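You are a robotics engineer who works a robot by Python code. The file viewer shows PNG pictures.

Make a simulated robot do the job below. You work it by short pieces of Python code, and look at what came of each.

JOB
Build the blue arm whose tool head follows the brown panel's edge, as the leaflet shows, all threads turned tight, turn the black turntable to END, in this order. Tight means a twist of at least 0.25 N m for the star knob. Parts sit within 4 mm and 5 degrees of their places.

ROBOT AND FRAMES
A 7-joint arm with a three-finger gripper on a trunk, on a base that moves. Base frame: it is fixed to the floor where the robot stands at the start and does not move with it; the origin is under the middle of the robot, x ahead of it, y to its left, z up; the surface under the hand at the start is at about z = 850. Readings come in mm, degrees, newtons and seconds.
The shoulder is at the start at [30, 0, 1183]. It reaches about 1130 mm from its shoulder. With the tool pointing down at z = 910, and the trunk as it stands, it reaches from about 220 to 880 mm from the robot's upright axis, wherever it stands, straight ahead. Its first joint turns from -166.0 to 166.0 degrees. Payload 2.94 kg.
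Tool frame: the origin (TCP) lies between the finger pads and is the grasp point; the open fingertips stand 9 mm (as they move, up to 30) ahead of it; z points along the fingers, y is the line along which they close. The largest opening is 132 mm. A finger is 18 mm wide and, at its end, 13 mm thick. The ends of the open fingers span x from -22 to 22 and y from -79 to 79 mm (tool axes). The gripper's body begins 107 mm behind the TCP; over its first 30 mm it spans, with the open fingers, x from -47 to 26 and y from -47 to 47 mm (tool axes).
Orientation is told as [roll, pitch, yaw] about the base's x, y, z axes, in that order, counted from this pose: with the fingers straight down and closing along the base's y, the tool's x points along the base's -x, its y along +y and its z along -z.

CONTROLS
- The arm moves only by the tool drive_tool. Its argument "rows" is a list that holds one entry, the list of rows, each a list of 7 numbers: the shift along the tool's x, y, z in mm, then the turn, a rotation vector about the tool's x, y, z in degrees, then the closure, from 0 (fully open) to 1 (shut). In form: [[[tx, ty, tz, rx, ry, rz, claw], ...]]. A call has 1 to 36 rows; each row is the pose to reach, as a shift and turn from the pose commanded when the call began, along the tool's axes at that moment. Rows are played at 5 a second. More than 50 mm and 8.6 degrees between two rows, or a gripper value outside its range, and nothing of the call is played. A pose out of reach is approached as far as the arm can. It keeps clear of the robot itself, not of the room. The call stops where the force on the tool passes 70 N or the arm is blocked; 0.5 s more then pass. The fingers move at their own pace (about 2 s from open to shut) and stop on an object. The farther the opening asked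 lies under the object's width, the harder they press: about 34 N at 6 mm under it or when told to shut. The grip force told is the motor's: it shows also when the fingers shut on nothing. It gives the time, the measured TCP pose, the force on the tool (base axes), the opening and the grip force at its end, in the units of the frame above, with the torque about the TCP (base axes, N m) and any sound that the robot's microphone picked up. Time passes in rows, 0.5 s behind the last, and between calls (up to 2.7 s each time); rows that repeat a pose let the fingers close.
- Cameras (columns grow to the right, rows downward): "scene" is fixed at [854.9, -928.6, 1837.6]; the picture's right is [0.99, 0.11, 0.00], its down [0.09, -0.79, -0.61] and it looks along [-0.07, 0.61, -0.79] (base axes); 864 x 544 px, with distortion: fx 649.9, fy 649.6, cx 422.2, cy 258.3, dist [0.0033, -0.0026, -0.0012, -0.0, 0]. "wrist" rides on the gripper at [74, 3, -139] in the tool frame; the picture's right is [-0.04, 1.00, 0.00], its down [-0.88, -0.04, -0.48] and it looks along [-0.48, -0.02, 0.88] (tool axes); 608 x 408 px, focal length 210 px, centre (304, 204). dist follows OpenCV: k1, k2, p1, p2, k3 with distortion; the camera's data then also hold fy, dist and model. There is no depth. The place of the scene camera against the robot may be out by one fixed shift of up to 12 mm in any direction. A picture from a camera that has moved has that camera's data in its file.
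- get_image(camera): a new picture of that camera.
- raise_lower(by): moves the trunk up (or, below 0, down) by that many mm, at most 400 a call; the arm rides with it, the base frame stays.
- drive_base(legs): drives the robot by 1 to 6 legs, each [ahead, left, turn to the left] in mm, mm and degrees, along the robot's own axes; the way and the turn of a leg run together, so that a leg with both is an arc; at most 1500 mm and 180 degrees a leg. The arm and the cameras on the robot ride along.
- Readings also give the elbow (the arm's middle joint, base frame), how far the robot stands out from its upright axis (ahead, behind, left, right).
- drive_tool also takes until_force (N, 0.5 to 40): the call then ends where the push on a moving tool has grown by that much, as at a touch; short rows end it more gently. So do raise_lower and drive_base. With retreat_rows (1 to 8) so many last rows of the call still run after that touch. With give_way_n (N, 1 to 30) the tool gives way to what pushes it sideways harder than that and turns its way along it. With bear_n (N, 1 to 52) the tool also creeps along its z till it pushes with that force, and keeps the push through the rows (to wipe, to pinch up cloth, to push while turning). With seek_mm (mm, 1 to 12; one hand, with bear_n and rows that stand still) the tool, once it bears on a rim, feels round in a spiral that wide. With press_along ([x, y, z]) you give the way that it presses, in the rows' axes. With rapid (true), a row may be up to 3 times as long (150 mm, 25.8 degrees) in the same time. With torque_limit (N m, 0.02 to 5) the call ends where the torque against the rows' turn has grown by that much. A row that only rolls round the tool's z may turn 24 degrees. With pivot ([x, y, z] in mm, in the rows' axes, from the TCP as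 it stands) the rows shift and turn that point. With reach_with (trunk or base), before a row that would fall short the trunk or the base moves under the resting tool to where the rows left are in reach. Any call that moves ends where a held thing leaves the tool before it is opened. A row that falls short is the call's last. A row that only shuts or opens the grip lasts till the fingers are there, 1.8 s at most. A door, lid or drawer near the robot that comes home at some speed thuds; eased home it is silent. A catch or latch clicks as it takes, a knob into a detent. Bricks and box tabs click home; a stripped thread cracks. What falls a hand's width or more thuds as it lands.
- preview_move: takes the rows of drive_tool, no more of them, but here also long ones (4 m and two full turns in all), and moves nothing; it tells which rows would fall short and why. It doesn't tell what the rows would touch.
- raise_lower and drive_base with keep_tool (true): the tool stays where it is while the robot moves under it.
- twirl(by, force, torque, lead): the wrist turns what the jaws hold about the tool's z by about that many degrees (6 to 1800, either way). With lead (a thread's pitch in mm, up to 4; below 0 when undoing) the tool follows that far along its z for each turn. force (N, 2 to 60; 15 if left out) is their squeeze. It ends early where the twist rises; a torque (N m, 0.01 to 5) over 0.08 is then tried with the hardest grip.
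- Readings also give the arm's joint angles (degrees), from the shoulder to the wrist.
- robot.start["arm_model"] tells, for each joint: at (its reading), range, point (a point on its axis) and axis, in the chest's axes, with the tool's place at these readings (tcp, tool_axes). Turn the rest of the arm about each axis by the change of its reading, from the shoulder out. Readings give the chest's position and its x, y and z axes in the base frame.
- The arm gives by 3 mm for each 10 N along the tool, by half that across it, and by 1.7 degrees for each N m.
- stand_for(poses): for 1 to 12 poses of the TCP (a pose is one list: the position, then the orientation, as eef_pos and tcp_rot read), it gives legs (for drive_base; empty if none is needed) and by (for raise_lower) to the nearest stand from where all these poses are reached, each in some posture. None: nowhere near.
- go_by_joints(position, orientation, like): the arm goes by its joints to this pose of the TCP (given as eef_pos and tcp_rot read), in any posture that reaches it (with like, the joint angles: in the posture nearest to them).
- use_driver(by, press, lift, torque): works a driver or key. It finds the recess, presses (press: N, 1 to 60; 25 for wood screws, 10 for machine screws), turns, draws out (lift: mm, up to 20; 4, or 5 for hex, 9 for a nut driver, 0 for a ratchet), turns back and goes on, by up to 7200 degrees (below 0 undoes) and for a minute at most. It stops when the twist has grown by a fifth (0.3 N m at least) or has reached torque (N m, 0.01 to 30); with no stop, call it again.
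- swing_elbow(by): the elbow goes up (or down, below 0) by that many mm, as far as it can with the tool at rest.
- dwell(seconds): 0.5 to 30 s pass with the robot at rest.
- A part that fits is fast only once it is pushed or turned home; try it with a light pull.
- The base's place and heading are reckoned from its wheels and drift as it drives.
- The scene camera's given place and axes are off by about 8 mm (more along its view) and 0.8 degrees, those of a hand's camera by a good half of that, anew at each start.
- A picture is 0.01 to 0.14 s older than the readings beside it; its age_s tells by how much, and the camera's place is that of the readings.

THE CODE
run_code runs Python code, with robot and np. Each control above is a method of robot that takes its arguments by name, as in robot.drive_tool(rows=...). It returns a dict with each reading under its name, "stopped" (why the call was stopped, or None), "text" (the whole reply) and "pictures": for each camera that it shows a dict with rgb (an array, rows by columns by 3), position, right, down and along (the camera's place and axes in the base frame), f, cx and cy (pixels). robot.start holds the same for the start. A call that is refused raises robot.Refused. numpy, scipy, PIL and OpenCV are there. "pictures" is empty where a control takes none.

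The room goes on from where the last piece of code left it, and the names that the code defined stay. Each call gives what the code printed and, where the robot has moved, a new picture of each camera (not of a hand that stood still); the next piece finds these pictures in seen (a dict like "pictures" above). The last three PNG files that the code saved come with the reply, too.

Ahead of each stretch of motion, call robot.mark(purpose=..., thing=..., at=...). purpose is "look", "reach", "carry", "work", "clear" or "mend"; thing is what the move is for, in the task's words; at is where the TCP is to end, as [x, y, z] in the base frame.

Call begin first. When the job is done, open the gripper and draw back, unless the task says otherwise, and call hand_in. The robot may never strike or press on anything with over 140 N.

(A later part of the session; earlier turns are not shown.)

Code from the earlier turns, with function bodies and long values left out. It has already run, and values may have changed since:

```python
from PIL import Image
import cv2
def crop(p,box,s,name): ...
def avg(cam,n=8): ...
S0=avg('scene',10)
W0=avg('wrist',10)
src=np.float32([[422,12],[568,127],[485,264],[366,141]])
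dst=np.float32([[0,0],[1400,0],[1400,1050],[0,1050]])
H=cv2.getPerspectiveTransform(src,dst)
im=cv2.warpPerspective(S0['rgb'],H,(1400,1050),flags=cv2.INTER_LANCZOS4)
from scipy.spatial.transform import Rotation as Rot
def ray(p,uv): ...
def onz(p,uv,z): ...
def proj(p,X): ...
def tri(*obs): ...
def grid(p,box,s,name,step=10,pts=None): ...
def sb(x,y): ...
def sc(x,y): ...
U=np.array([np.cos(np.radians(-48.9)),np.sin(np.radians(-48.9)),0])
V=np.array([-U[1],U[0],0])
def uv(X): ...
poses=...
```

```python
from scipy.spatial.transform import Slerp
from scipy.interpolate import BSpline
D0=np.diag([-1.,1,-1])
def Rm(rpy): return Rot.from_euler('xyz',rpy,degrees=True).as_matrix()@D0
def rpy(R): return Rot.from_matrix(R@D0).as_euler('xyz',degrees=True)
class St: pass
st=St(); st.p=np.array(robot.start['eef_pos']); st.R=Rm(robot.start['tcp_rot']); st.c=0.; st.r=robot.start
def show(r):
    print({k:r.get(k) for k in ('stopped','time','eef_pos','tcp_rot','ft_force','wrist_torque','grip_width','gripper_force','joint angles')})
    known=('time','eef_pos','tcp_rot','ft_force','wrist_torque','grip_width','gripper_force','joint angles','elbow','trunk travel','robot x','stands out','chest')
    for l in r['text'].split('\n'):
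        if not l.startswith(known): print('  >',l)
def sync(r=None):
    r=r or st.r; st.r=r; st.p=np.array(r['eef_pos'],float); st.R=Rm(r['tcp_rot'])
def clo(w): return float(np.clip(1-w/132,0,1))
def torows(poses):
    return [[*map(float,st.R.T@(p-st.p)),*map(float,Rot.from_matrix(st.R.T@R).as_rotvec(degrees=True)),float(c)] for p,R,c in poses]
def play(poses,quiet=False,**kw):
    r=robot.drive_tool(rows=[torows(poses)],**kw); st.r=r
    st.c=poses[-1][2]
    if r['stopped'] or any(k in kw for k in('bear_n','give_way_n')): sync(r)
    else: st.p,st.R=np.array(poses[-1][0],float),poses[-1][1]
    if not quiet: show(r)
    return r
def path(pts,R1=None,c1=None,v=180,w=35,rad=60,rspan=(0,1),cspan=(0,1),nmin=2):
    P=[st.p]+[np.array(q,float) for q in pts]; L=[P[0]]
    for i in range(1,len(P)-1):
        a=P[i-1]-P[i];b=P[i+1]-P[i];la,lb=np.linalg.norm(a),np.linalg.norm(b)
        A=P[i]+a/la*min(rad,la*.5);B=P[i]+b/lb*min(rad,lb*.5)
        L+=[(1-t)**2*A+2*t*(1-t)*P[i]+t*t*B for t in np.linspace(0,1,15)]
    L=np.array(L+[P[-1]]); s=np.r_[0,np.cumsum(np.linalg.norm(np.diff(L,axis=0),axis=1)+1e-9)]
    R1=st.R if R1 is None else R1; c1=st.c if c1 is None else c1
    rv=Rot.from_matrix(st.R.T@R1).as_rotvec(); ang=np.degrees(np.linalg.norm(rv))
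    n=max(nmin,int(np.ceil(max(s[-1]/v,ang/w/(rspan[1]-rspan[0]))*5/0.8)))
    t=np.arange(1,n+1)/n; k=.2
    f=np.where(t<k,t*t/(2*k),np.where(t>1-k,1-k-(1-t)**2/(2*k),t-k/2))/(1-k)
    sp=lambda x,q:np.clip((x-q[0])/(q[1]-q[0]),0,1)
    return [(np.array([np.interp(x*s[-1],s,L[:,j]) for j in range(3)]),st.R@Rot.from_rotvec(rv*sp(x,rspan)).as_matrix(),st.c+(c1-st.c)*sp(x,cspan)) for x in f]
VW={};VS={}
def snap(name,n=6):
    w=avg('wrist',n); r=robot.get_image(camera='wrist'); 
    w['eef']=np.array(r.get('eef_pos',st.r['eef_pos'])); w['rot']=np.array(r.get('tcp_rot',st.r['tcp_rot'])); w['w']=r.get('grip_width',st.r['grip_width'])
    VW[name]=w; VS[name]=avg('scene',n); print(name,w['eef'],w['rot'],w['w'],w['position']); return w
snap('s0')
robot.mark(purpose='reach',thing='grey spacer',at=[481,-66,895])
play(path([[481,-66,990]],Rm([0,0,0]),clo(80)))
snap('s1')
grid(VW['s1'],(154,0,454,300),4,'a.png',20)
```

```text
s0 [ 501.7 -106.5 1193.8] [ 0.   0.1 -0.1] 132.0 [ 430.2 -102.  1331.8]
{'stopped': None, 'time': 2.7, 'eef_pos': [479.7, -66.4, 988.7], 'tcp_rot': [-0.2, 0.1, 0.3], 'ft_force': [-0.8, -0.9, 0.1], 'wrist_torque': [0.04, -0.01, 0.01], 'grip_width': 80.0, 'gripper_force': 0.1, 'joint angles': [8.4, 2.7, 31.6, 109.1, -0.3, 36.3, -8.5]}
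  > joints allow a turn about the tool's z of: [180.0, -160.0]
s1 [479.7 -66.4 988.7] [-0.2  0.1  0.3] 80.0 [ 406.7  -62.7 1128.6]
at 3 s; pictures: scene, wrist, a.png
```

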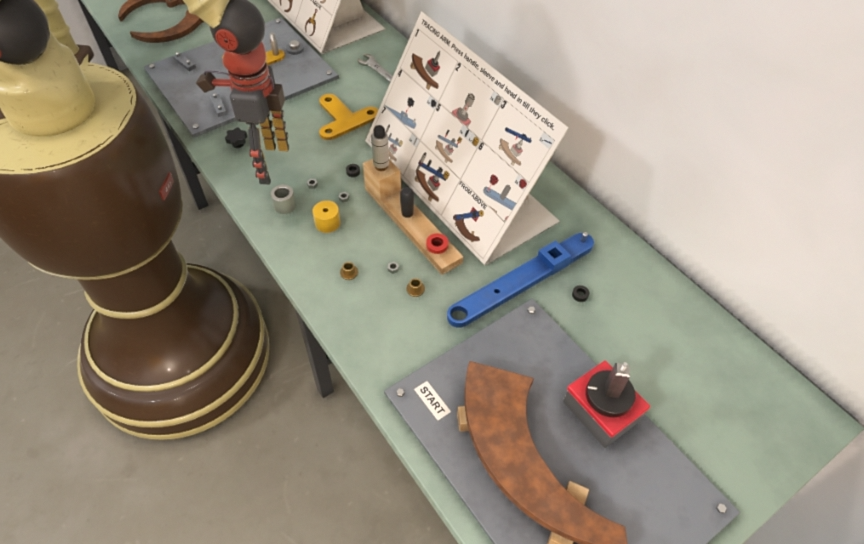

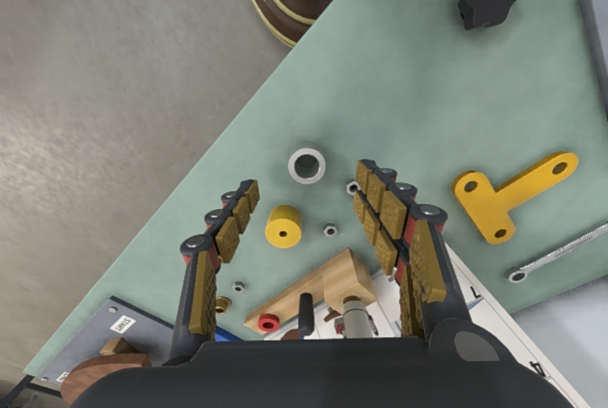

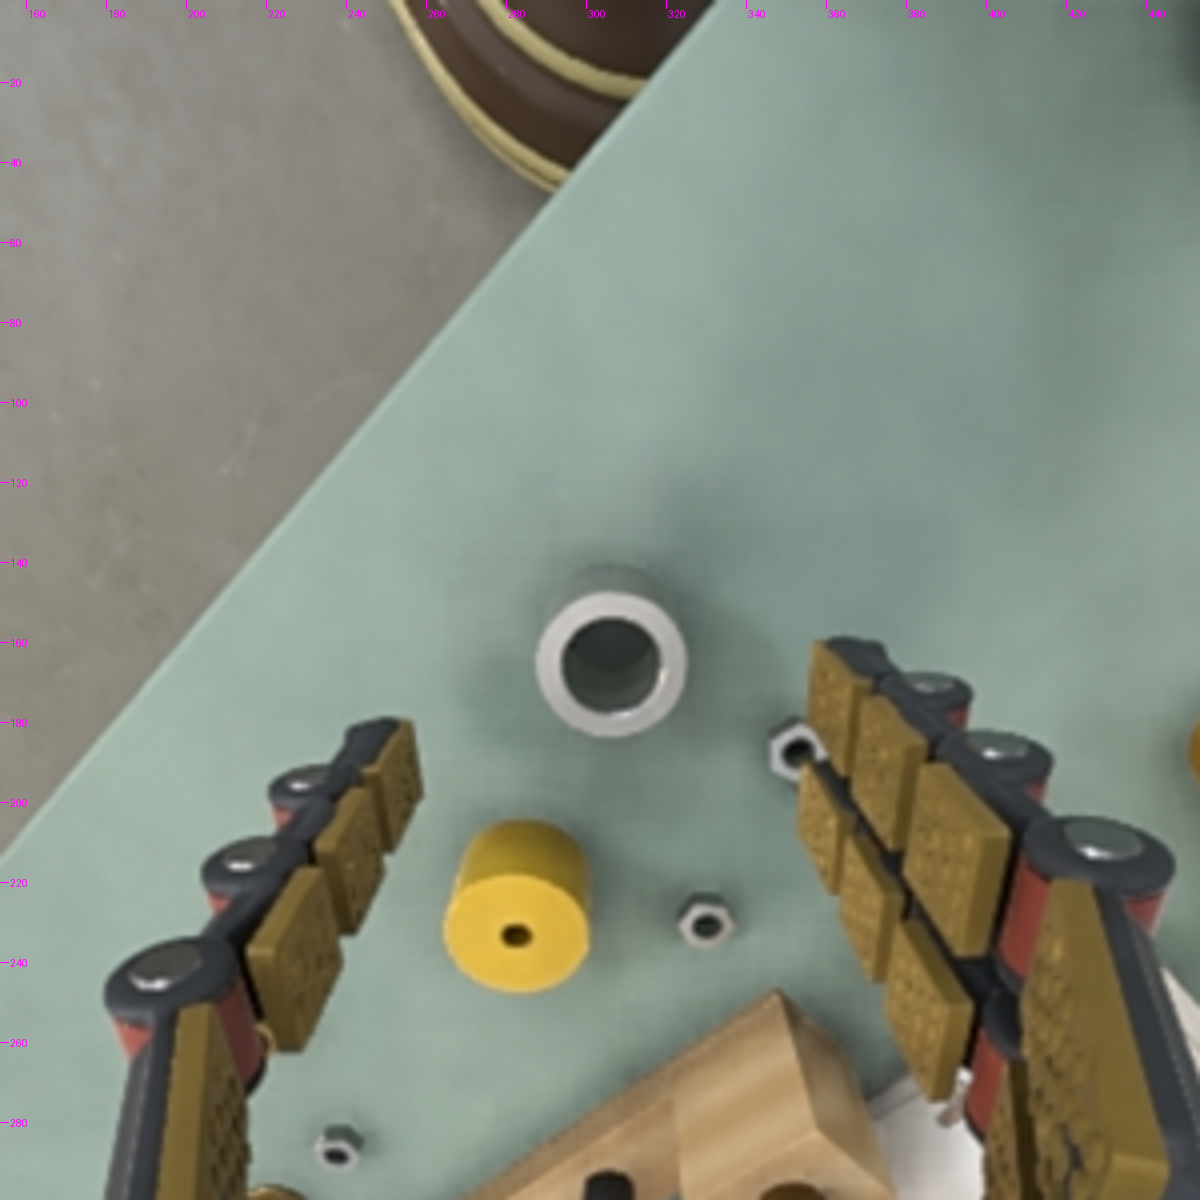

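```python
def Rc(p): 
    M=np.c_[p['right'],p['down'],p['along']]; u,_,vt=np.linalg.svd(M); return u@vt
for k,w in VW.items():
    R=Rm(w['rot']); print(k,R.T@(w['position']-w['eef']),Rot.from_matrix(R.T@Rc(w)).as_euler('xyz',degrees=True),[list(w[a]) for a in('right','down','along')])
print(st.r['text'])
from scipy.ndimage import map_coordinates,gaussian_filter
from scipy.optimize import least_squares
def circ(C,r,a): return np.c_[C[0]+r*np.cos(a),C[1]+r*np.sin(a),np.full(len(a),C[2])]
def edges(p,q,nrm,rng=2.5,ming=4):
    im=p['rgb'].astype(float); t=np.arange(-rng-1,rng+1.01,.125); out=[];idx=[]
    for i,(a,n) in enumerate(zip(q,nrm)):
        xy=a+t[:,None]*n
        v=np.stack([map_coordinates(im[...,c],[xy[:,1],xy[:,0]],order=1) for c in range(3)],1)
        g=np.linalg.norm(gaussian_filter(v,(4,0),order=(1,0),mode='nearest'),axis=1)*8
        j=np.argmax(g[8:-8])+8
        if g[j]>ming and 8<j<len(t)-9: out.append(xy[j]);idx.append(i)
    return np.array(out),np.array(idx)
def fitcirc(p,C,r,arc=(0,360),rng=3,it=3,fixr=False,n=60):
    C=np.array(C,float)
    arcs=arc if isinstance(arc,list) else [arc]
    a=np.concatenate([np.radians(np.linspace(*x,n//len(arcs),endpoint=False)) for x in arcs])
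    for k in range(it):
        q=proj(p,circ(C,r,a));tq=proj(p,circ(C,r,a+.01))-q;nr=np.c_[tq[:,1],-tq[:,0]];nr/=np.linalg.norm(nr,axis=1)[:,None]
        e,_=edges(p,q,nr,rng if k==0 else min(rng,1.5)); X=np.array([onz(p,x,C[2]) for x in e])
        s=least_squares(lambda x:np.linalg.norm(X[:,:2]-x[:2],axis=1)-(r if fixr else x[2]),[C[0],C[1],r],loss='soft_l1',f_scale=.2)
        C[:2]=s.x[:2]; r=r if fixr else s.x[2]
    return C,round(float(r),2),round(float(np.median(abs(s.fun))),2),e
for k,g in (('s0',(324.5,121)),('s1',(306,165))):
    for r0 in (22,15):
        C,r,res,e=fitcirc(VW[k],onz(VW[k],g,892),r0,rng=2); print(k,C,r,res)
for k,g in (('s0',(307.5,168)),('s1',(282,233))):
    C,r,res,e=fitcirc(VW[k],onz(VW[k],g,894),25,rng=2); print(k,C,r,res)
C,r,res,e=fitcirc(S0,onz(S0,sb(410,463),892),22,rng=1.5);print(C,r,res)
# fingertips in the tool frame
w=VW['s1'];R=Rm(w['rot'])
for q,y in [((255.5,179.5),-40),((258.7,198),-40),((357,159.5),40),((355,178),40),((353.5,187),40),((352.5,205),40)]:
    o,d=ray(w,q);o=R.T@(o-w['eef']);d=R.T@d; print(o+d*(y-o[1])/d[1])
grid(VS['s1'],(230,100,350,240),8,'a.png',10,pts=proj(S0,np.array([w['eef']+R@np.array(x) for x in [(0,0,0),(9,-40,25),(-9,-40,25),(22,40,25),(-22,40,25)]])))
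```

```text
s0 [  71.75    4.38 -137.87] [-28.37  -0.01  92.36] [[np.float64(0.0428), np.float64(0.9991), np.float64(-0.0003)], [np.float64(0.88), np.float64(-0.0377), np.float64(0.4736)], [np.float64(0.4732), np.float64(-0.0206), np.float64(-0.8807)]]
s1 [  73.22    3.59 -139.79] [-28.47  -0.04  92.44] [[np.float64(0.0373), np.float64(0.9993), np.float64(-0.0042)], [np.float64(0.8792), np.float64(-0.0308), np.float64(0.4753)], [np.float64(0.4749), np.float64(-0.0214), np.float64(-0.8798)]]
time: 2.7
eef_pos: [479.7, -66.4, 988.7]
tcp_rot: [-0.2, 0.1, 0.3]
ft_force: [-0.8, -0.9, 0.1]
wrist_torque: [0.04, -0.01, 0.01]
grip_width: 80.0
gripper_force: 0.1
joint angles: [8.4, 2.7, 31.6, 109.1, -0.3, 36.3, -8.5]
elbow: [201.0, -25.1, 1567.7]
joints allow a turn about the tool's z of: [180.0, -160.0]
trunk travel left (down, up): [-246.0, 294.0]
robot x, y, heading: [0.0, -1.6, -0.0]
stands out: [538.0, 276.0, 270.0, 270.0]
chest position: [3.5, 0.6, 1182.6]
chest axes: [[1.0, 0.0, -0.0037], [0.0, 1.0, -0.0005], [0.0037, 0.0005, 1.0]]
s0 [484.43 -63.74 892.  ] 21.8 0.02
s0 [484.4  -63.64 892.  ] 14.23 0.01
s1 [484.57 -63.75 892.  ] 21.84 0.13
s1 [484.29 -63.98 892.  ] 14.55 0.14
s0 [578.74 -99.82 894.  ] 25.06 0.21
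s1 [578.35 -99.6  894.  ] 24.91 0.18
[478.72 -65.9  892.  ] 21.77 0.46
[  9.15 -40.    24.79]
[ -8.57 -40.    25.38]
[27.53 40.    9.2 ]
[12.57 40.   10.85]
[ 3.9  40.   13.47]
[-11.75  40.    12.18]
at 3 s; pictures: a.png
```

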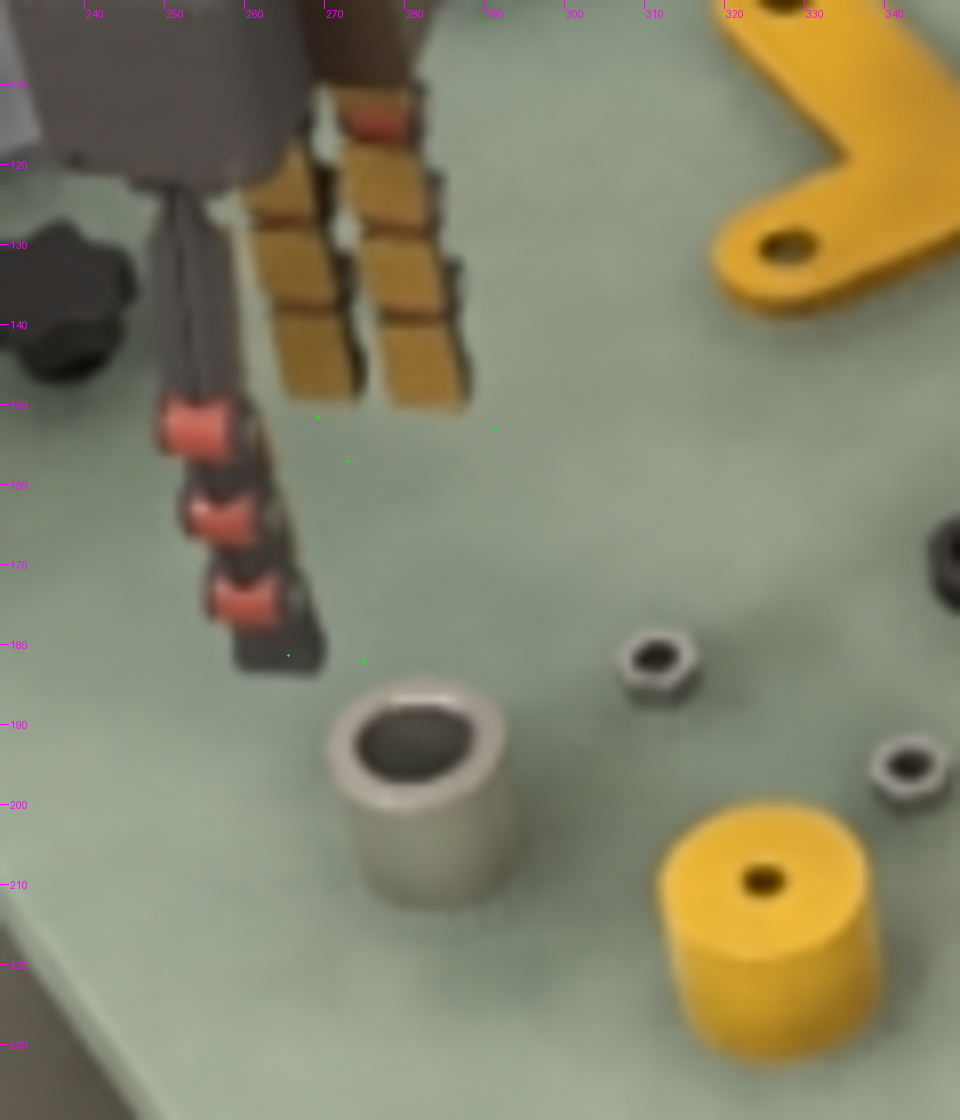

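```python
def multi(items,name):
    ims=[]
    for it in items:
        p,box,s=it[:3]; grid(p,box,s,'/tmp/_t.bmp',10,it[3] if len(it)>3 else None); ims.append(Image.open('/tmp/_t.bmp').copy())
    o=Image.new('RGB',(sum(i.width for i in ims),max(i.height for i in ims)));x=0
    for i in ims: o.paste(i,(x,0));x+=i.width
    o.save(name)
multi([(VW['s1'],(200,150,280,280),9),(VW['s1'],(340,150,420,280),9)],'a.png')
multi([(VW['s0'],(130,160,230,310),7),(VW['s0'],(380,160,500,310),7)],'b.png')
```

```text
at 3 s; pictures: a.png, b.png
```

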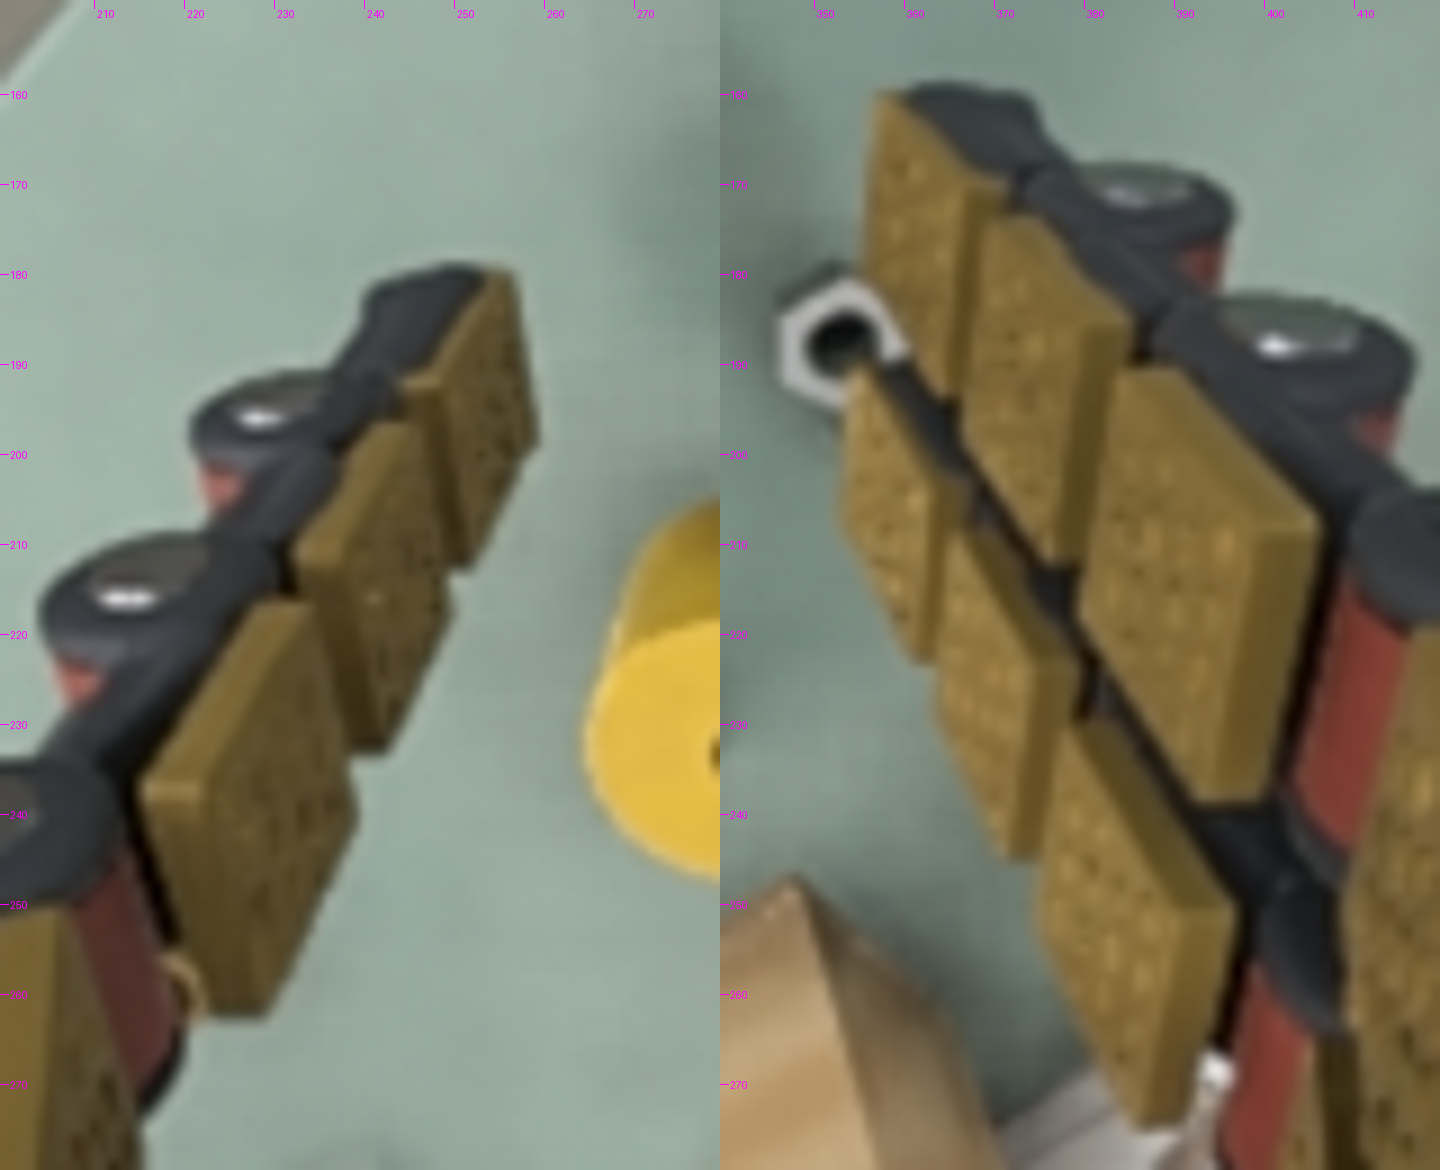

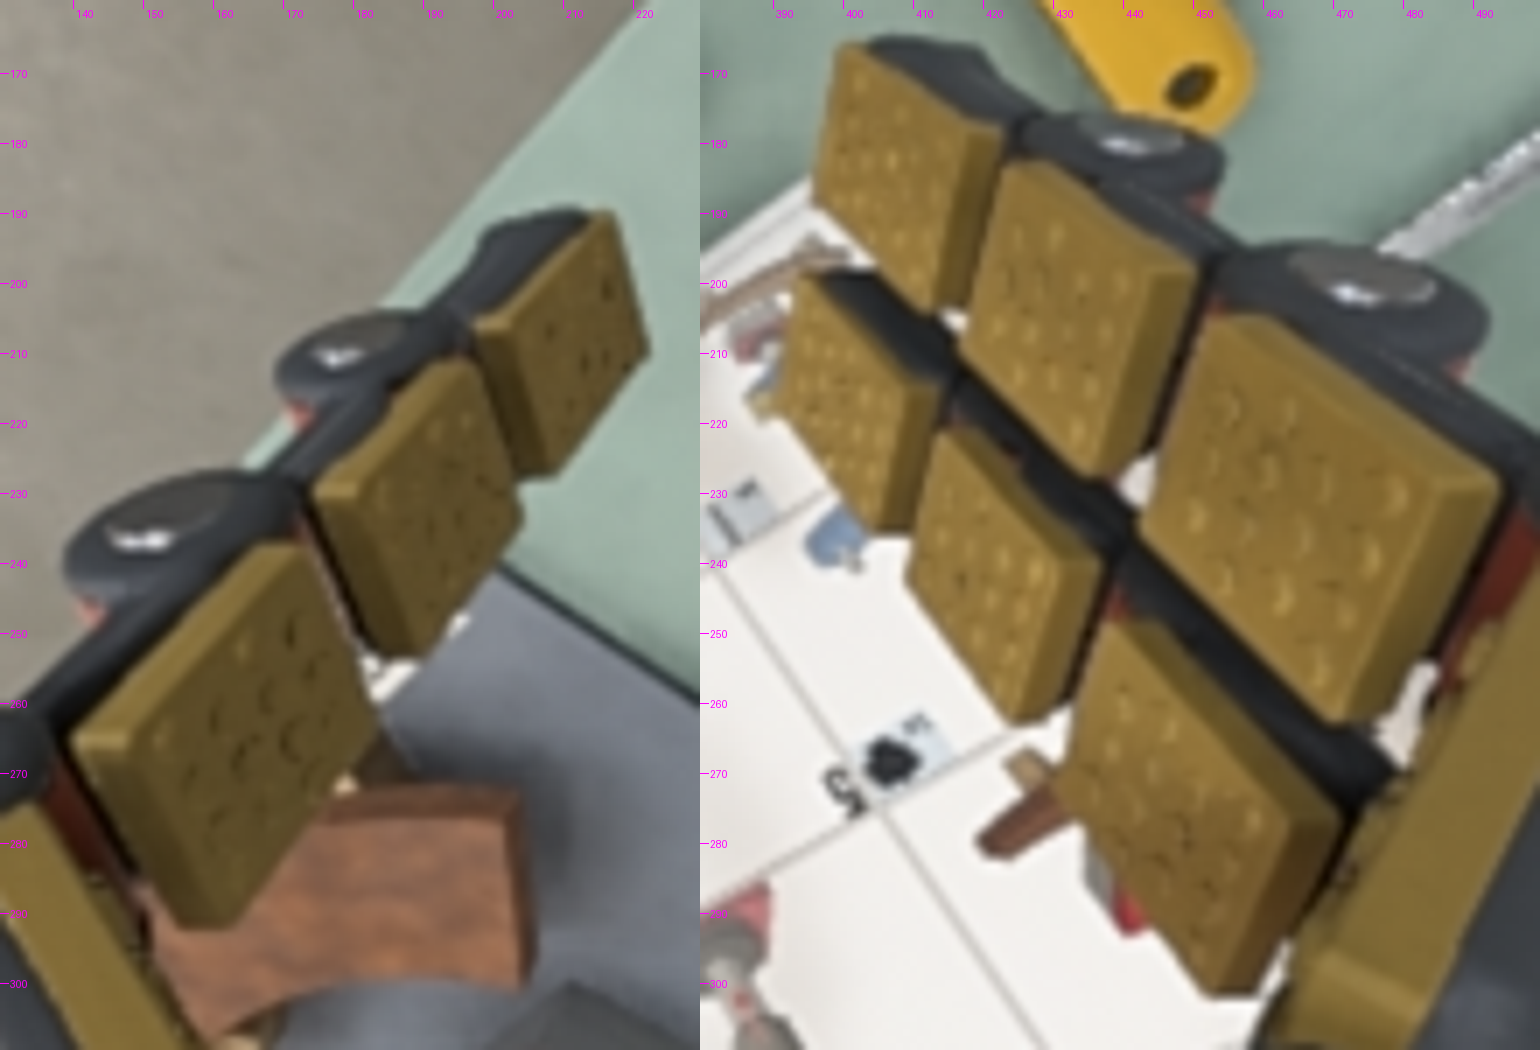

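```python
raw={80:(9,(200,150),(340,150),720,{
0:[(514,270),(540,442),(440,385),(470,572),(414,424),(455,610),(340,562),(385,754),(308,604),(358,818),(201,792),(264,1019)],
1:[(876,93),(860,270),(968,187),(937,396),(993,218),(960,428),(1088,325),(1045,563),(1120,370),(1077,605),(1259,528),(1201,800)],
-1:[(848,362),(836,520),(937,480),(909,662),(955,530),(931,705),(1039,662),(1003,860),(1068,722),(1033,918),(1186,910),(1139,1130)]}),
132:(7,(130,160),(380,160),700,{
0:[(612,211),(650,352),(507,324),(553,477),(471,362),(524,518),(355,490),(420,658),(303,544),(381,722),(126,742),(229,927)],
1:[(838,45),(811,193),(972,130),(925,312),(1007,165),(958,345),(1155,270),(1088,476),(1208,318),(1138,520),(1447,487),(1335,722)],
-1:[(793,272),(771,410),(909,383),(873,535),(940,430),(904,577),(1067,560),(1012,724),(1110,622),(1053,785),(1296,820),(1210,997)]})}
FO=[]
for wd,(s,oL,oR,x0,dd) in raw.items():
    for f,l in dd.items():
        for i,(x,y) in enumerate(l):
            o=oL if f==0 else oR
            FO.append((wd,f,i//2,1-2*(i%2),o[0]+(x-(0 if f==0 else x0))/s-.5,o[1]+y/s-.5))
FO=np.array(FO)
Rn=Rot.from_euler('xyz',[-28.45,-0.02,92.4],degrees=True).as_matrix(); tn=np.array([74.,3,-139])
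def fres(x):
    t=x[:3];R=Rot.from_rotvec(x[3:6],degrees=True).as_matrix()@Rn
    zk=np.r_[9,x[6:11]];dz=x[11];hw=x[12:15];fx=x[15];tilt=x[16]
    k=FO[:,2].astype(int)
    X=np.c_[FO[:,1]*fx+FO[:,3]*hw[k//2],np.where(FO[:,1]==0,-1,1)*(FO[:,0]/2+x[17]+tilt*(9-zk[k])),zk[k]+dz*(FO[:,0]==80)]
    Y=(X-t)@R
    return np.r_[303.5+209.7*Y[:,0]/Y[:,2]-FO[:,4],203.5+209.7*Y[:,1]/Y[:,2]-FO[:,5]]
for pri in (1e-3,1e3):
    sF=least_squares(lambda x:np.r_[fres(x),x[16]*pri*100,x[17]*pri],np.r_[tn,0,0,0,-10,-14,-30,-34,-52,14,9,9,9,13,0,0],loss='soft_l1',f_scale=.5)
    print(sF.x,sF.x[16],np.std(sF.fun)); print(np.sqrt(np.diag(np.linalg.inv(sF.jac.T@sF.jac)))*np.std(sF.fun))
```

```text
[  72.21    0.47 -133.7    -0.15   -0.32    0.01  -15.86  -22.38  -41.71  -48.19  -67.54   17.84    8.68    8.63    8.66   12.96    0.03    0.62] 0.03250604859698985 0.39276892777196276
[0.32 0.31 0.83 0.09 0.17 0.08 0.35 0.37 0.48 0.5  0.59 0.18 0.09 0.08 0.07 0.07 0.   0.27]
[  67.89   -1.64 -132.72   -0.77    0.71   -0.44  -16.63  -23.28  -42.7   -49.15  -68.33   17.06    8.43    8.26    8.23   12.47    0.      0.  ] 7.46818683403133e-08 0.8589214687463373
[0.48 0.95 0.98 0.29 0.27 0.23 0.8  0.81 0.82 0.84 0.82 0.31 0.21 0.17 0.16 0.13 0.   0.  ]
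at 3 s; pictures: none, as the robot has not moved
```

```python
CAL=np.array([72.21,0.47,-133.7,-0.15,-0.32,0.01])
def tool(w):
    R=Rc(w)@Rn.T; return w['position']-R@tn,R
def cam(w,cal=None):
    if isinstance(w,str): w=VW[w]
    cal=CAL if cal is None else cal
    p,R=tool(w); M=R@Rot.from_rotvec(cal[3:6],degrees=True).as_matrix()@Rn
    return dict(rgb=w['rgb'],position=p+R@cal[:3],right=M[:,0],down=M[:,1],along=M[:,2],f=w['f'],cx=303.5,cy=203.5)
for k in VW: p,R=tool(VW[k]);print(k,p,rpy(R))
for z in (884,887,890):
  for k,g in (('s0',(324.5,121)),('s1',(306,165))):
    C,r,res,e=fitcirc(cam(k),onz(cam(k),g,z),22,rng=2); print(k,C,r,res)
c=cam('s1')
Cw,r,res,e=fitcirc(c,onz(c,(282,233),889),25,rng=2);print(Cw,r)
print(fitcirc(cam('s0'),Cw,25,rng=2)[:3])
Cs=fitcirc(c,onz(c,(306,165),887),22,rng=2)[0]
a=np.radians(np.arange(90,271,10))
grid(c,(255,130,345,255),10,'a.png',10,pts=np.r_[proj(c,circ([*Cw[:2],848],25,a)),proj(c,circ([*Cs[:2],848],22,a))])
```

```text
s0 [ 503.76 -105.05 1192.57] [ 0.01  0.18 -0.06]
s1 [480.53 -65.89 989.51] [-0.22  0.08  0.26]
s0 [490.04 -63.85 884.  ] 22.0 0.22
s1 [489.37 -65.1  884.  ] 22.2 0.14
s0 [489.64 -64.13 887.  ] 21.85 0.22
s1 [488.37 -65.09 887.  ] 21.92 0.13
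s0 [489.25 -64.4  890.  ] 21.71 0.21
s1 [487.35 -65.1  890.  ] 21.65 0.14
[ 582.78 -101.02  889.  ] 25.05
(array([ 584.37, -100.15,  889.  ]), 25.16, 0.27)
at 3 s; pictures: a.png
```

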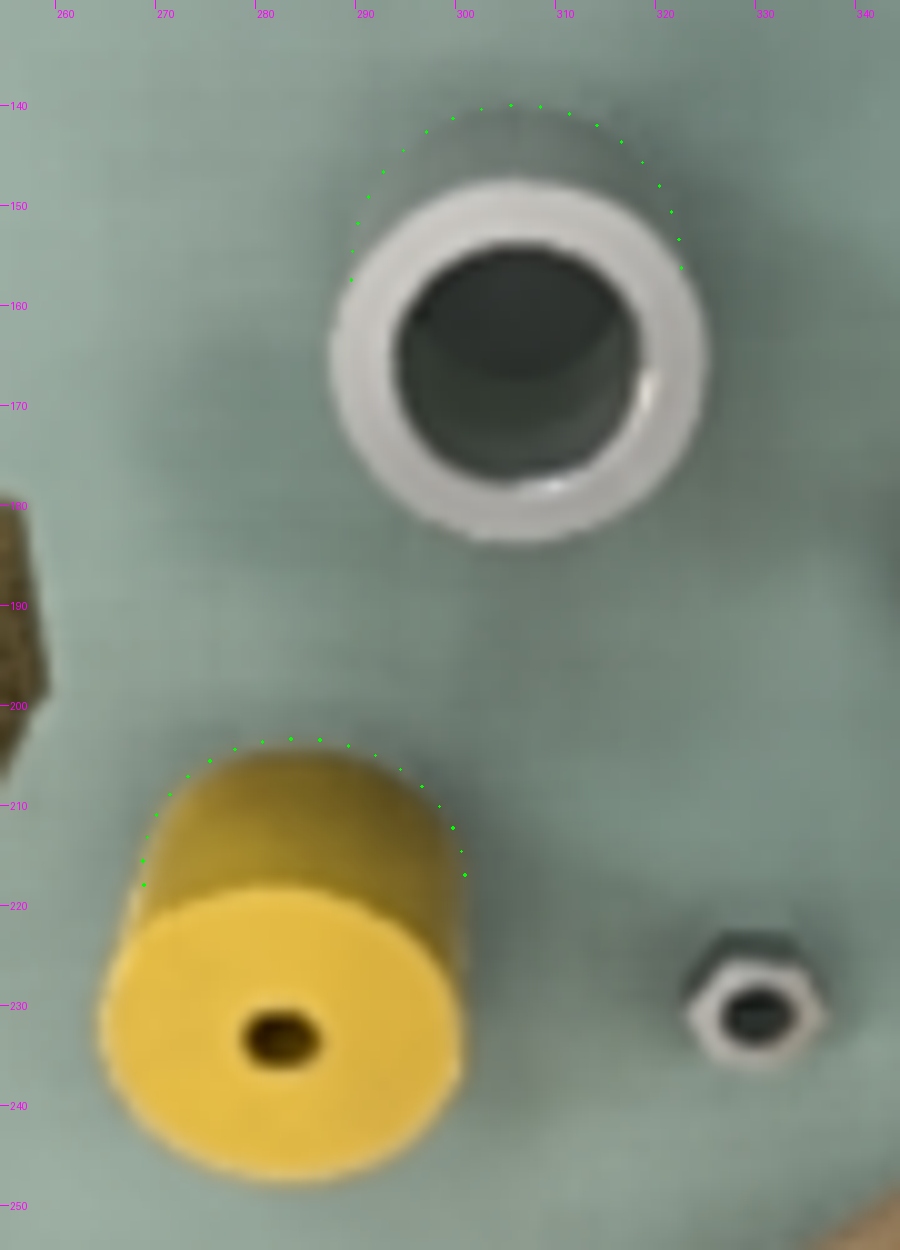

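```python
def grip(w,quiet=False,n=1): return play([(st.p,st.R,clo(w))]*n,quiet=quiet)
robot.mark(purpose='reach',thing='grey spacer',at=[488.2,-65.6,894.5])
ps=path([[488.2,-65.6,940],[488.2,-65.6,894.5]],None,clo(64),v=120)
play(ps+[(ps[-1][0],ps[-1][1],clo(35))])
snap('s2'); print(tool(VW['s2'])[0],rpy(tool(VW['s2'])[1]))
grid(VW['s2'],(230,130,390,290),7,'a.png',10)
```

```text
{'stopped': None, 'time': 5.5, 'eef_pos': [486.9, -65.6, 897.0], 'tcp_rot': [-0.3, -0.2, 0.3], 'ft_force': [-0.5, -1.1, 0.8], 'wrist_torque': [-0.03, 0.04, -0.01], 'grip_width': 43.2, 'gripper_force': 33.5, 'joint angles': [8.2, 11.1, 37.1, 105.7, -0.4, 25.7, -8.1]}
  > joints allow a turn about the tool's z of: [180.0, -160.0]
s2 [486.9 -65.6 897. ] [-0.3 -0.2  0.3] 43.2 [ 413.9  -62.  1035.8]
[488.37 -65.12 897.05] [-0.15 -0.19  0.18]
at 6 s; pictures: scene, wrist, a.png
```

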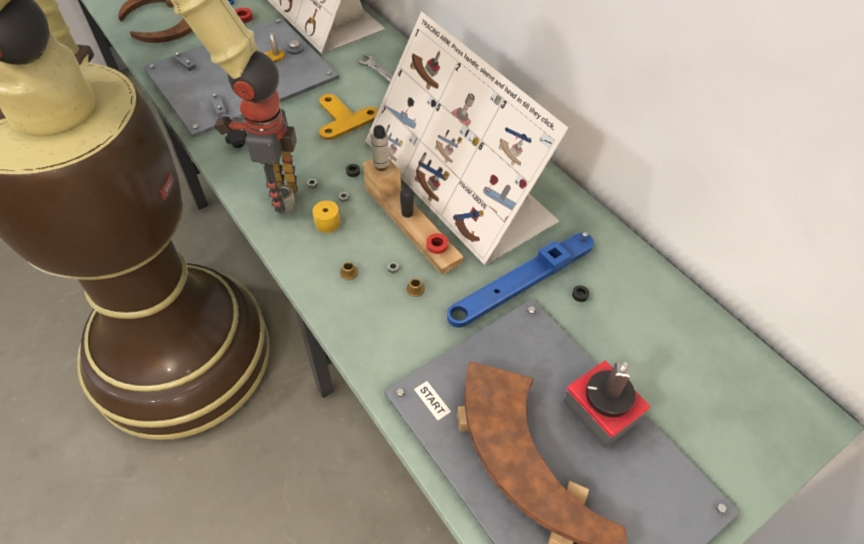

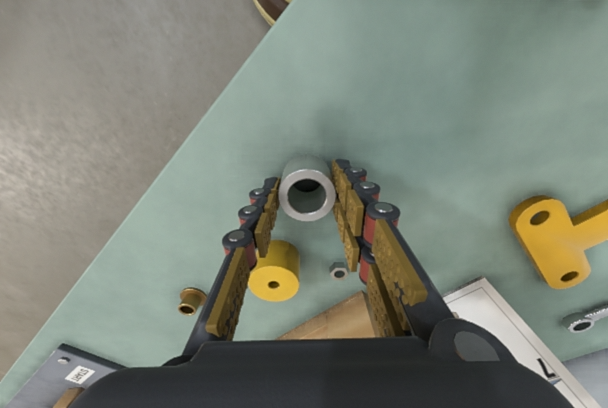

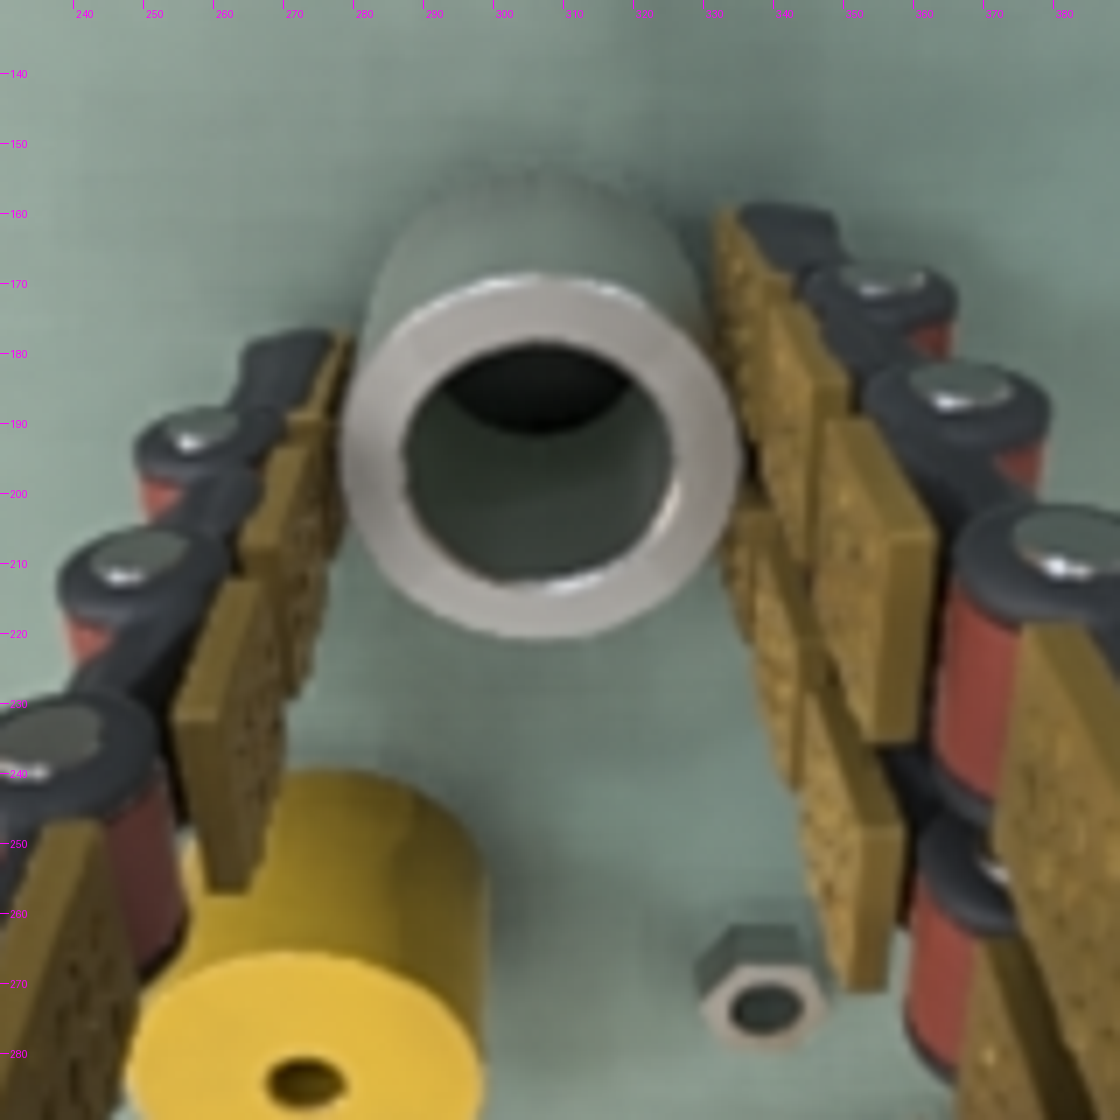

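```python
robot.mark(purpose='carry',thing='grey spacer',at=[890,-388,1130])
sync()
play(path([[st.p[0],st.p[1],1130]],Rm([0,0,0]),v=220))
snap('s3')
r=robot.drive_base(legs=[[275,-676,30]]); sync(r); print(r['text'])
snap('s4')
```

```text
{'stopped': None, 'time': 7.3, 'eef_pos': [488.6, -65.4, 1131.3], 'tcp_rot': [0.0, 0.3, -0.2], 'ft_force': [0.5, -0.2, -1.1], 'wrist_torque': [-0.01, 0.02, -0.01], 'grip_width': 43.2, 'gripper_force': 32.7, 'joint angles': [8.3, -3.8, 23.0, 105.8, 0.1, 55.1, -8.1]}
  > joints allow a turn about the tool's z of: [180.0, -160.0]
s3 [ 488.6  -65.4 1131.3] [ 0.   0.3 -0.2] 43.2 [ 415.5  -62.7 1270.9]
time: 11.6
eef_pos: [889.1, -397.5, 1129.5]
tcp_rot: [0.3, 0.3, 29.1]
ft_force: [0.6, -0.4, -1.3]
wrist_torque: [0.0, 0.03, -0.02]
grip_width: 43.2
gripper_force: 33.1
joint angles: [8.5, -3.8, 22.9, 105.8, 0.4, 55.2, -8.5]
elbow: [550.9, -533.7, 1603.9]
trunk travel left (down, up): [-246.0, 294.0]
robot x, y, heading: [433.0, -580.6, 29.4]
stands out: [546.0, 299.0, 270.0, 270.0]
chest position: [433.1, -578.2, 1181.5]
chest axes: [[0.8708, 0.4916, -0.0036], [-0.4916, 0.8708, -0.0003], [0.003, 0.0021, 1.0]]
s4 [ 889.1 -397.5 1129.5] [ 0.3  0.3 29.1] 43.2 [ 823.3 -429.9 1269.6]
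at 12 s; pictures: scene, wrist
```

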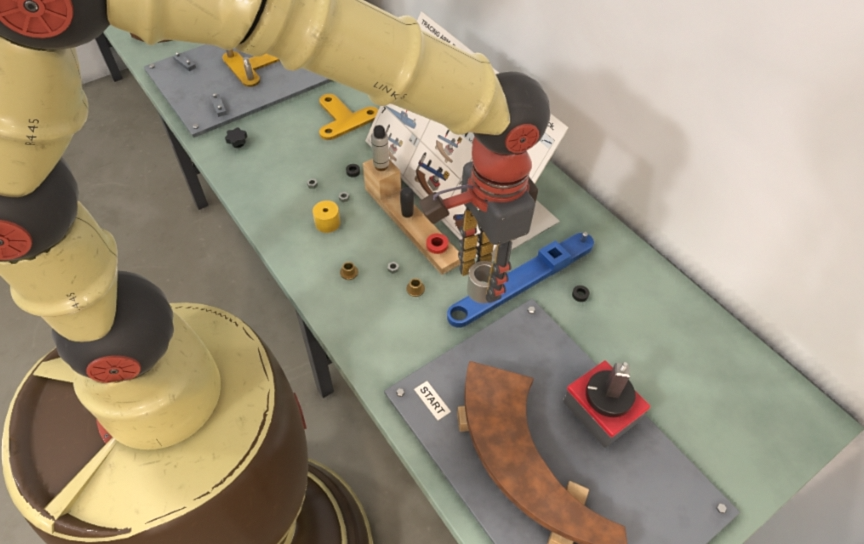

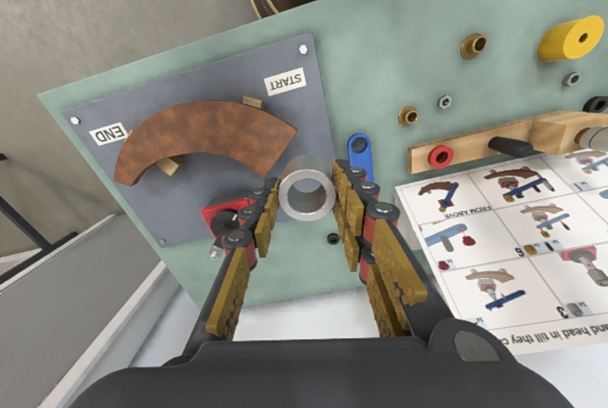

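```python
c=cam('s4')
def rect(p,O,A,B,size,s,name=None,pts=None):
    n,m=int(size[0]*s),int(size[1]*s)
    xs,ys=np.meshgrid((np.arange(n)+.5)/s,(np.arange(m)+.5)/s)
    X=np.array(O)+xs.reshape(-1,1)*np.array(A)+ys.reshape(-1,1)*np.array(B)
    q=proj(p,X).astype(np.float32)
    im=cv2.remap(p['rgb'],q[:,0].reshape(m,n),q[:,1].reshape(m,n),cv2.INTER_CUBIC)
    if pts is not None:
        for X in np.atleast_2d(pts):
            cv2.circle(im,(int((X-O)@A*s),int((X-O)@B*s)),1,(0,255,0),-1)
    if name: Image.fromarray(im).save(name)
    return im
Z=np.array([0,0,1.])
O=280*U+712*V+1114*Z; B=(559-712)*V+(852-1114)*Z; L=np.linalg.norm(B)
rect(c,O,U,B/L,(450,L+10),3.2,'a.png')
grid(c,(50,20,330,280),5,'b.png',10)
```

```text
at 12 s; pictures: a.png, b.png
```

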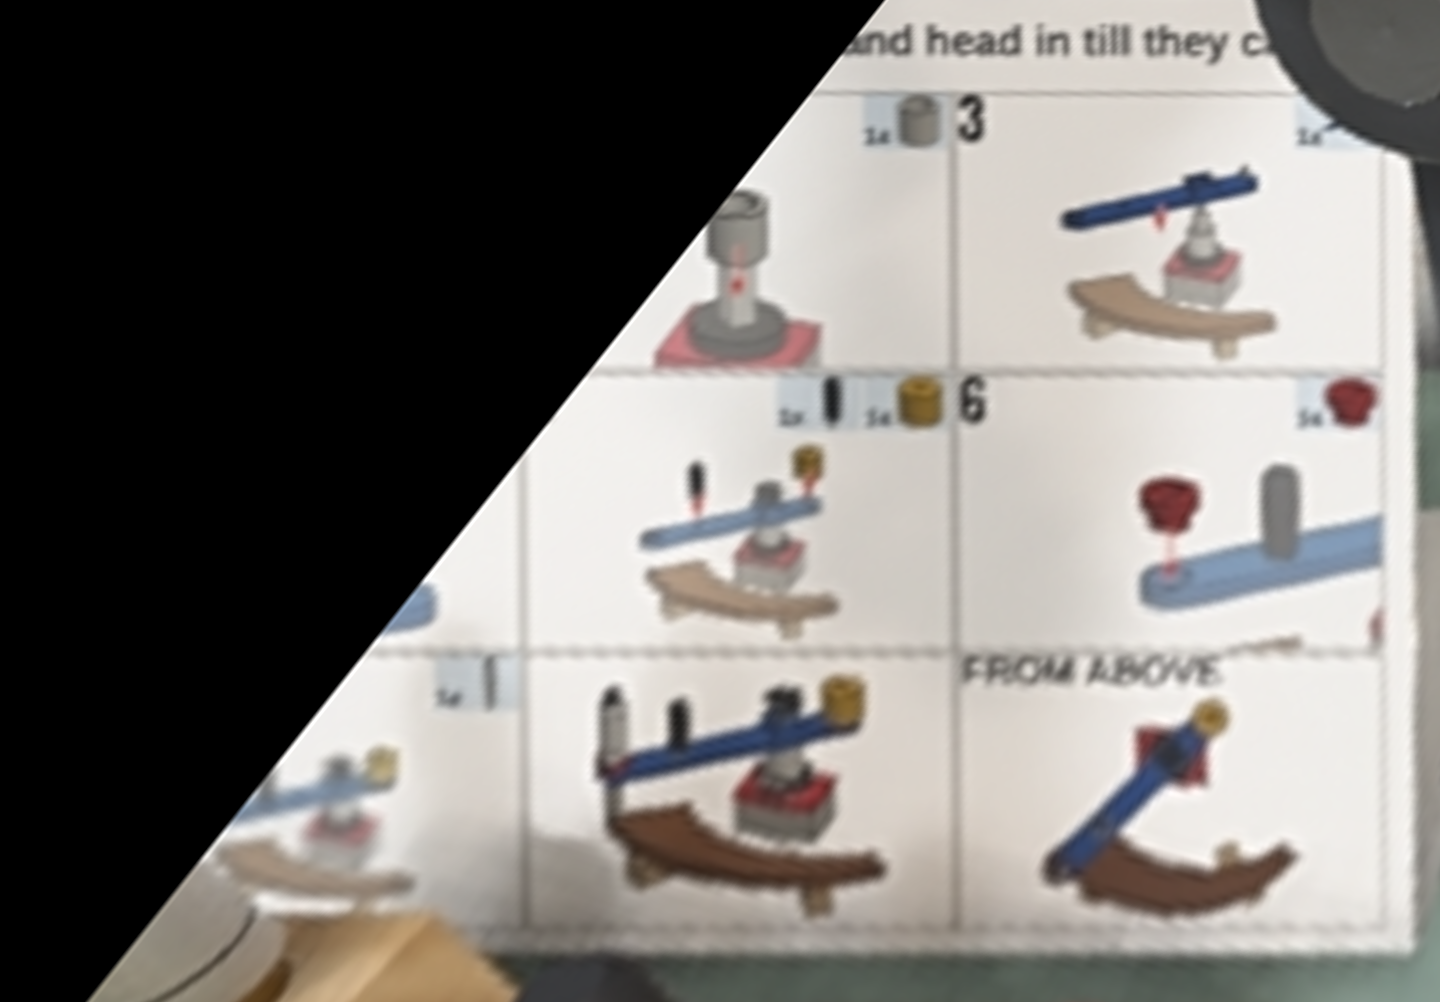

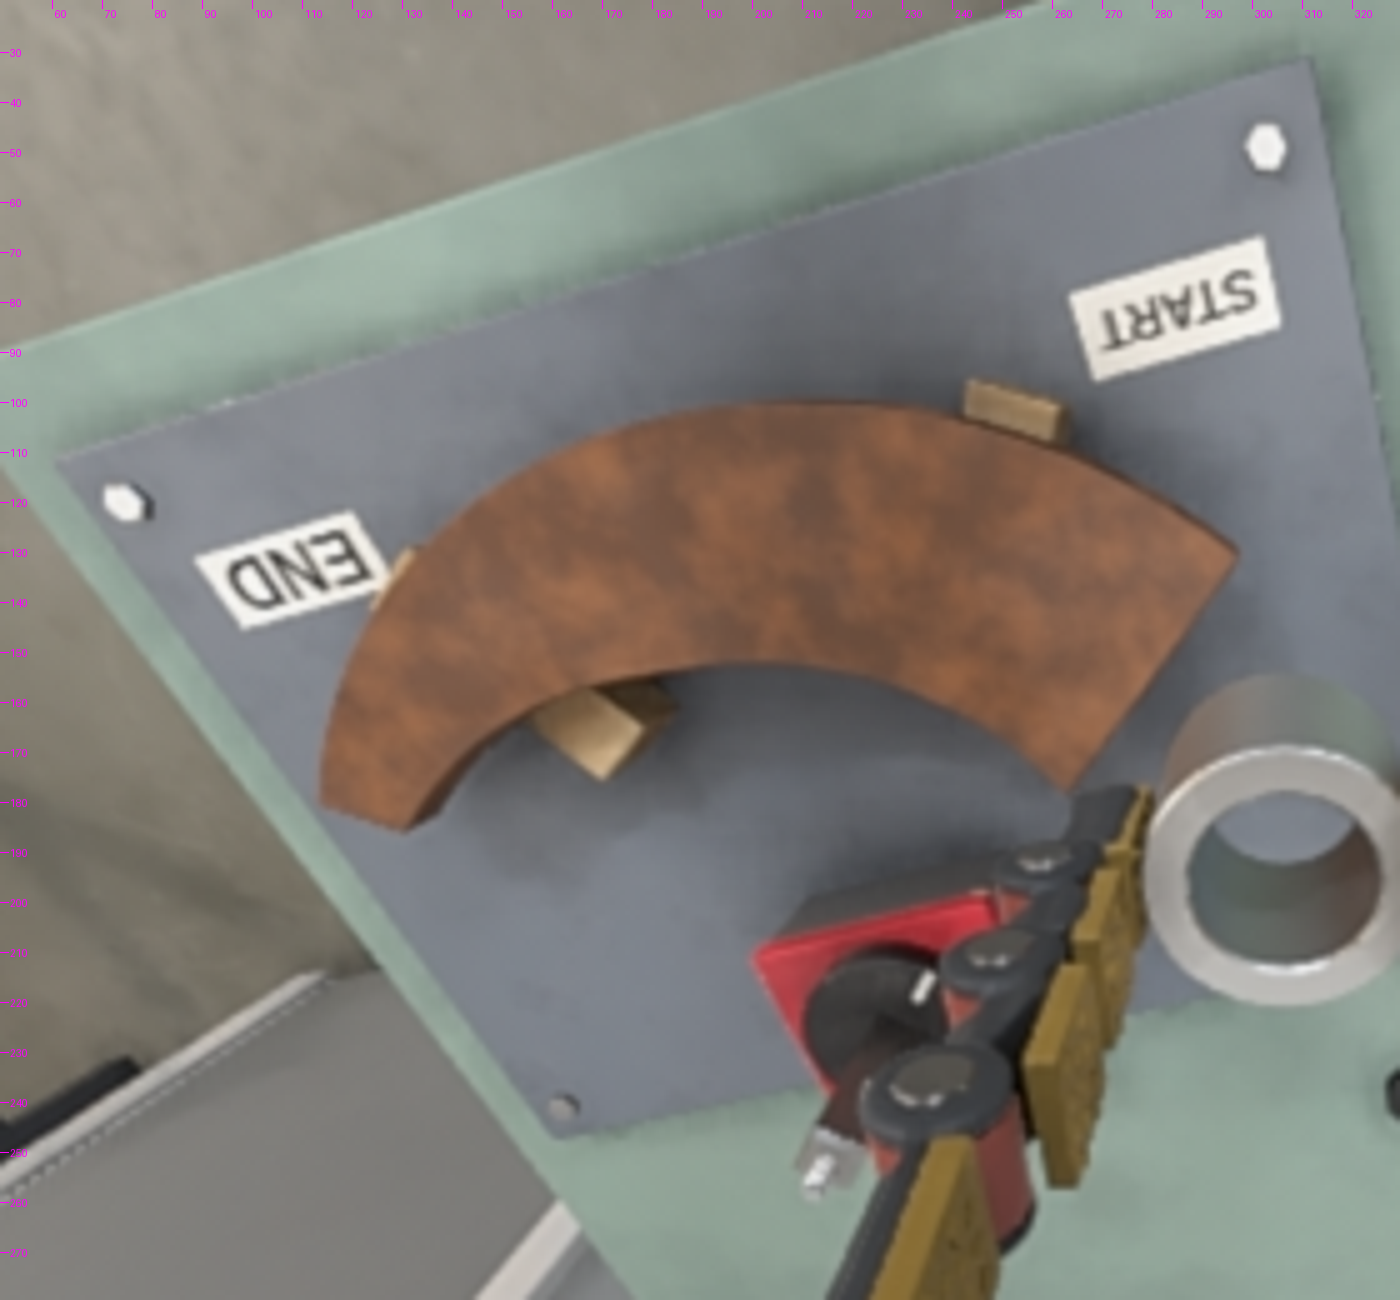

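```python
def b4(x,y): return (50+x/5-.5,20+y/5-.5)
def st_(x,y): return (560+x/10-.5,340+y/10-.5)
for n,a,b in [('stud',st_(655,238),b4(812,1190)),('mark',st_(325,478),b4(924,987)),('redc',st_(518,955),b4(752,957)),('scr1',sc(71,637),b4(1266,146)),('scr3',sc(1197,1044),b4(561,1108)),('pan1',sc(315,528),b4(1240,553)),('pan2',sc(537,590),b4(1067,793)),('pan3',sc(858,1107),b4(405,830)),('st1',sc(119,627),b4(1263,235)),('st2',sc(248,705),b4(1094,381))]:
    X,e=tri((S0,a),(c,b));print(n,X,uv(X),e)
```

```text
stud [1092.94 -452.98 1016.3 ] [1059.82  525.82 1016.3 ] [0.15, 0.15]
mark [1064.99 -450.54  932.95] [1039.61  506.36  932.95] [1.52, 1.52]
redc [1094.82 -515.26  913.07] [1107.99  486.3   913.07] [2.27, 2.27]
scr1 [ 769.73 -454.29  857.59] [848.34 281.4  857.59] [3.5, 3.5]
scr3 [1260.16 -588.47  860.94] [1271.85  562.77  860.94] [1.27, 1.27]
pan1 [ 877.45 -411.57  909.06] [886.96 390.66 909.06] [2.02, 2.02]
pan2 [ 979.27 -431.7   909.5 ] [969.06 454.16 909.5 ] [2.4, 2.4]
pan3 [1104.98 -643.37  905.05] [1211.21  409.74  905.05] [0.83, 0.83]
st1 [ 791.18 -444.88  854.4 ] [855.35 303.75 854.4 ] [3.32, 3.32]
st2 [ 855.29 -478.38  857.54] [922.74 330.04 857.54] [3.54, 3.54]
at 12 s; pictures: none, as the robot has not moved
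```

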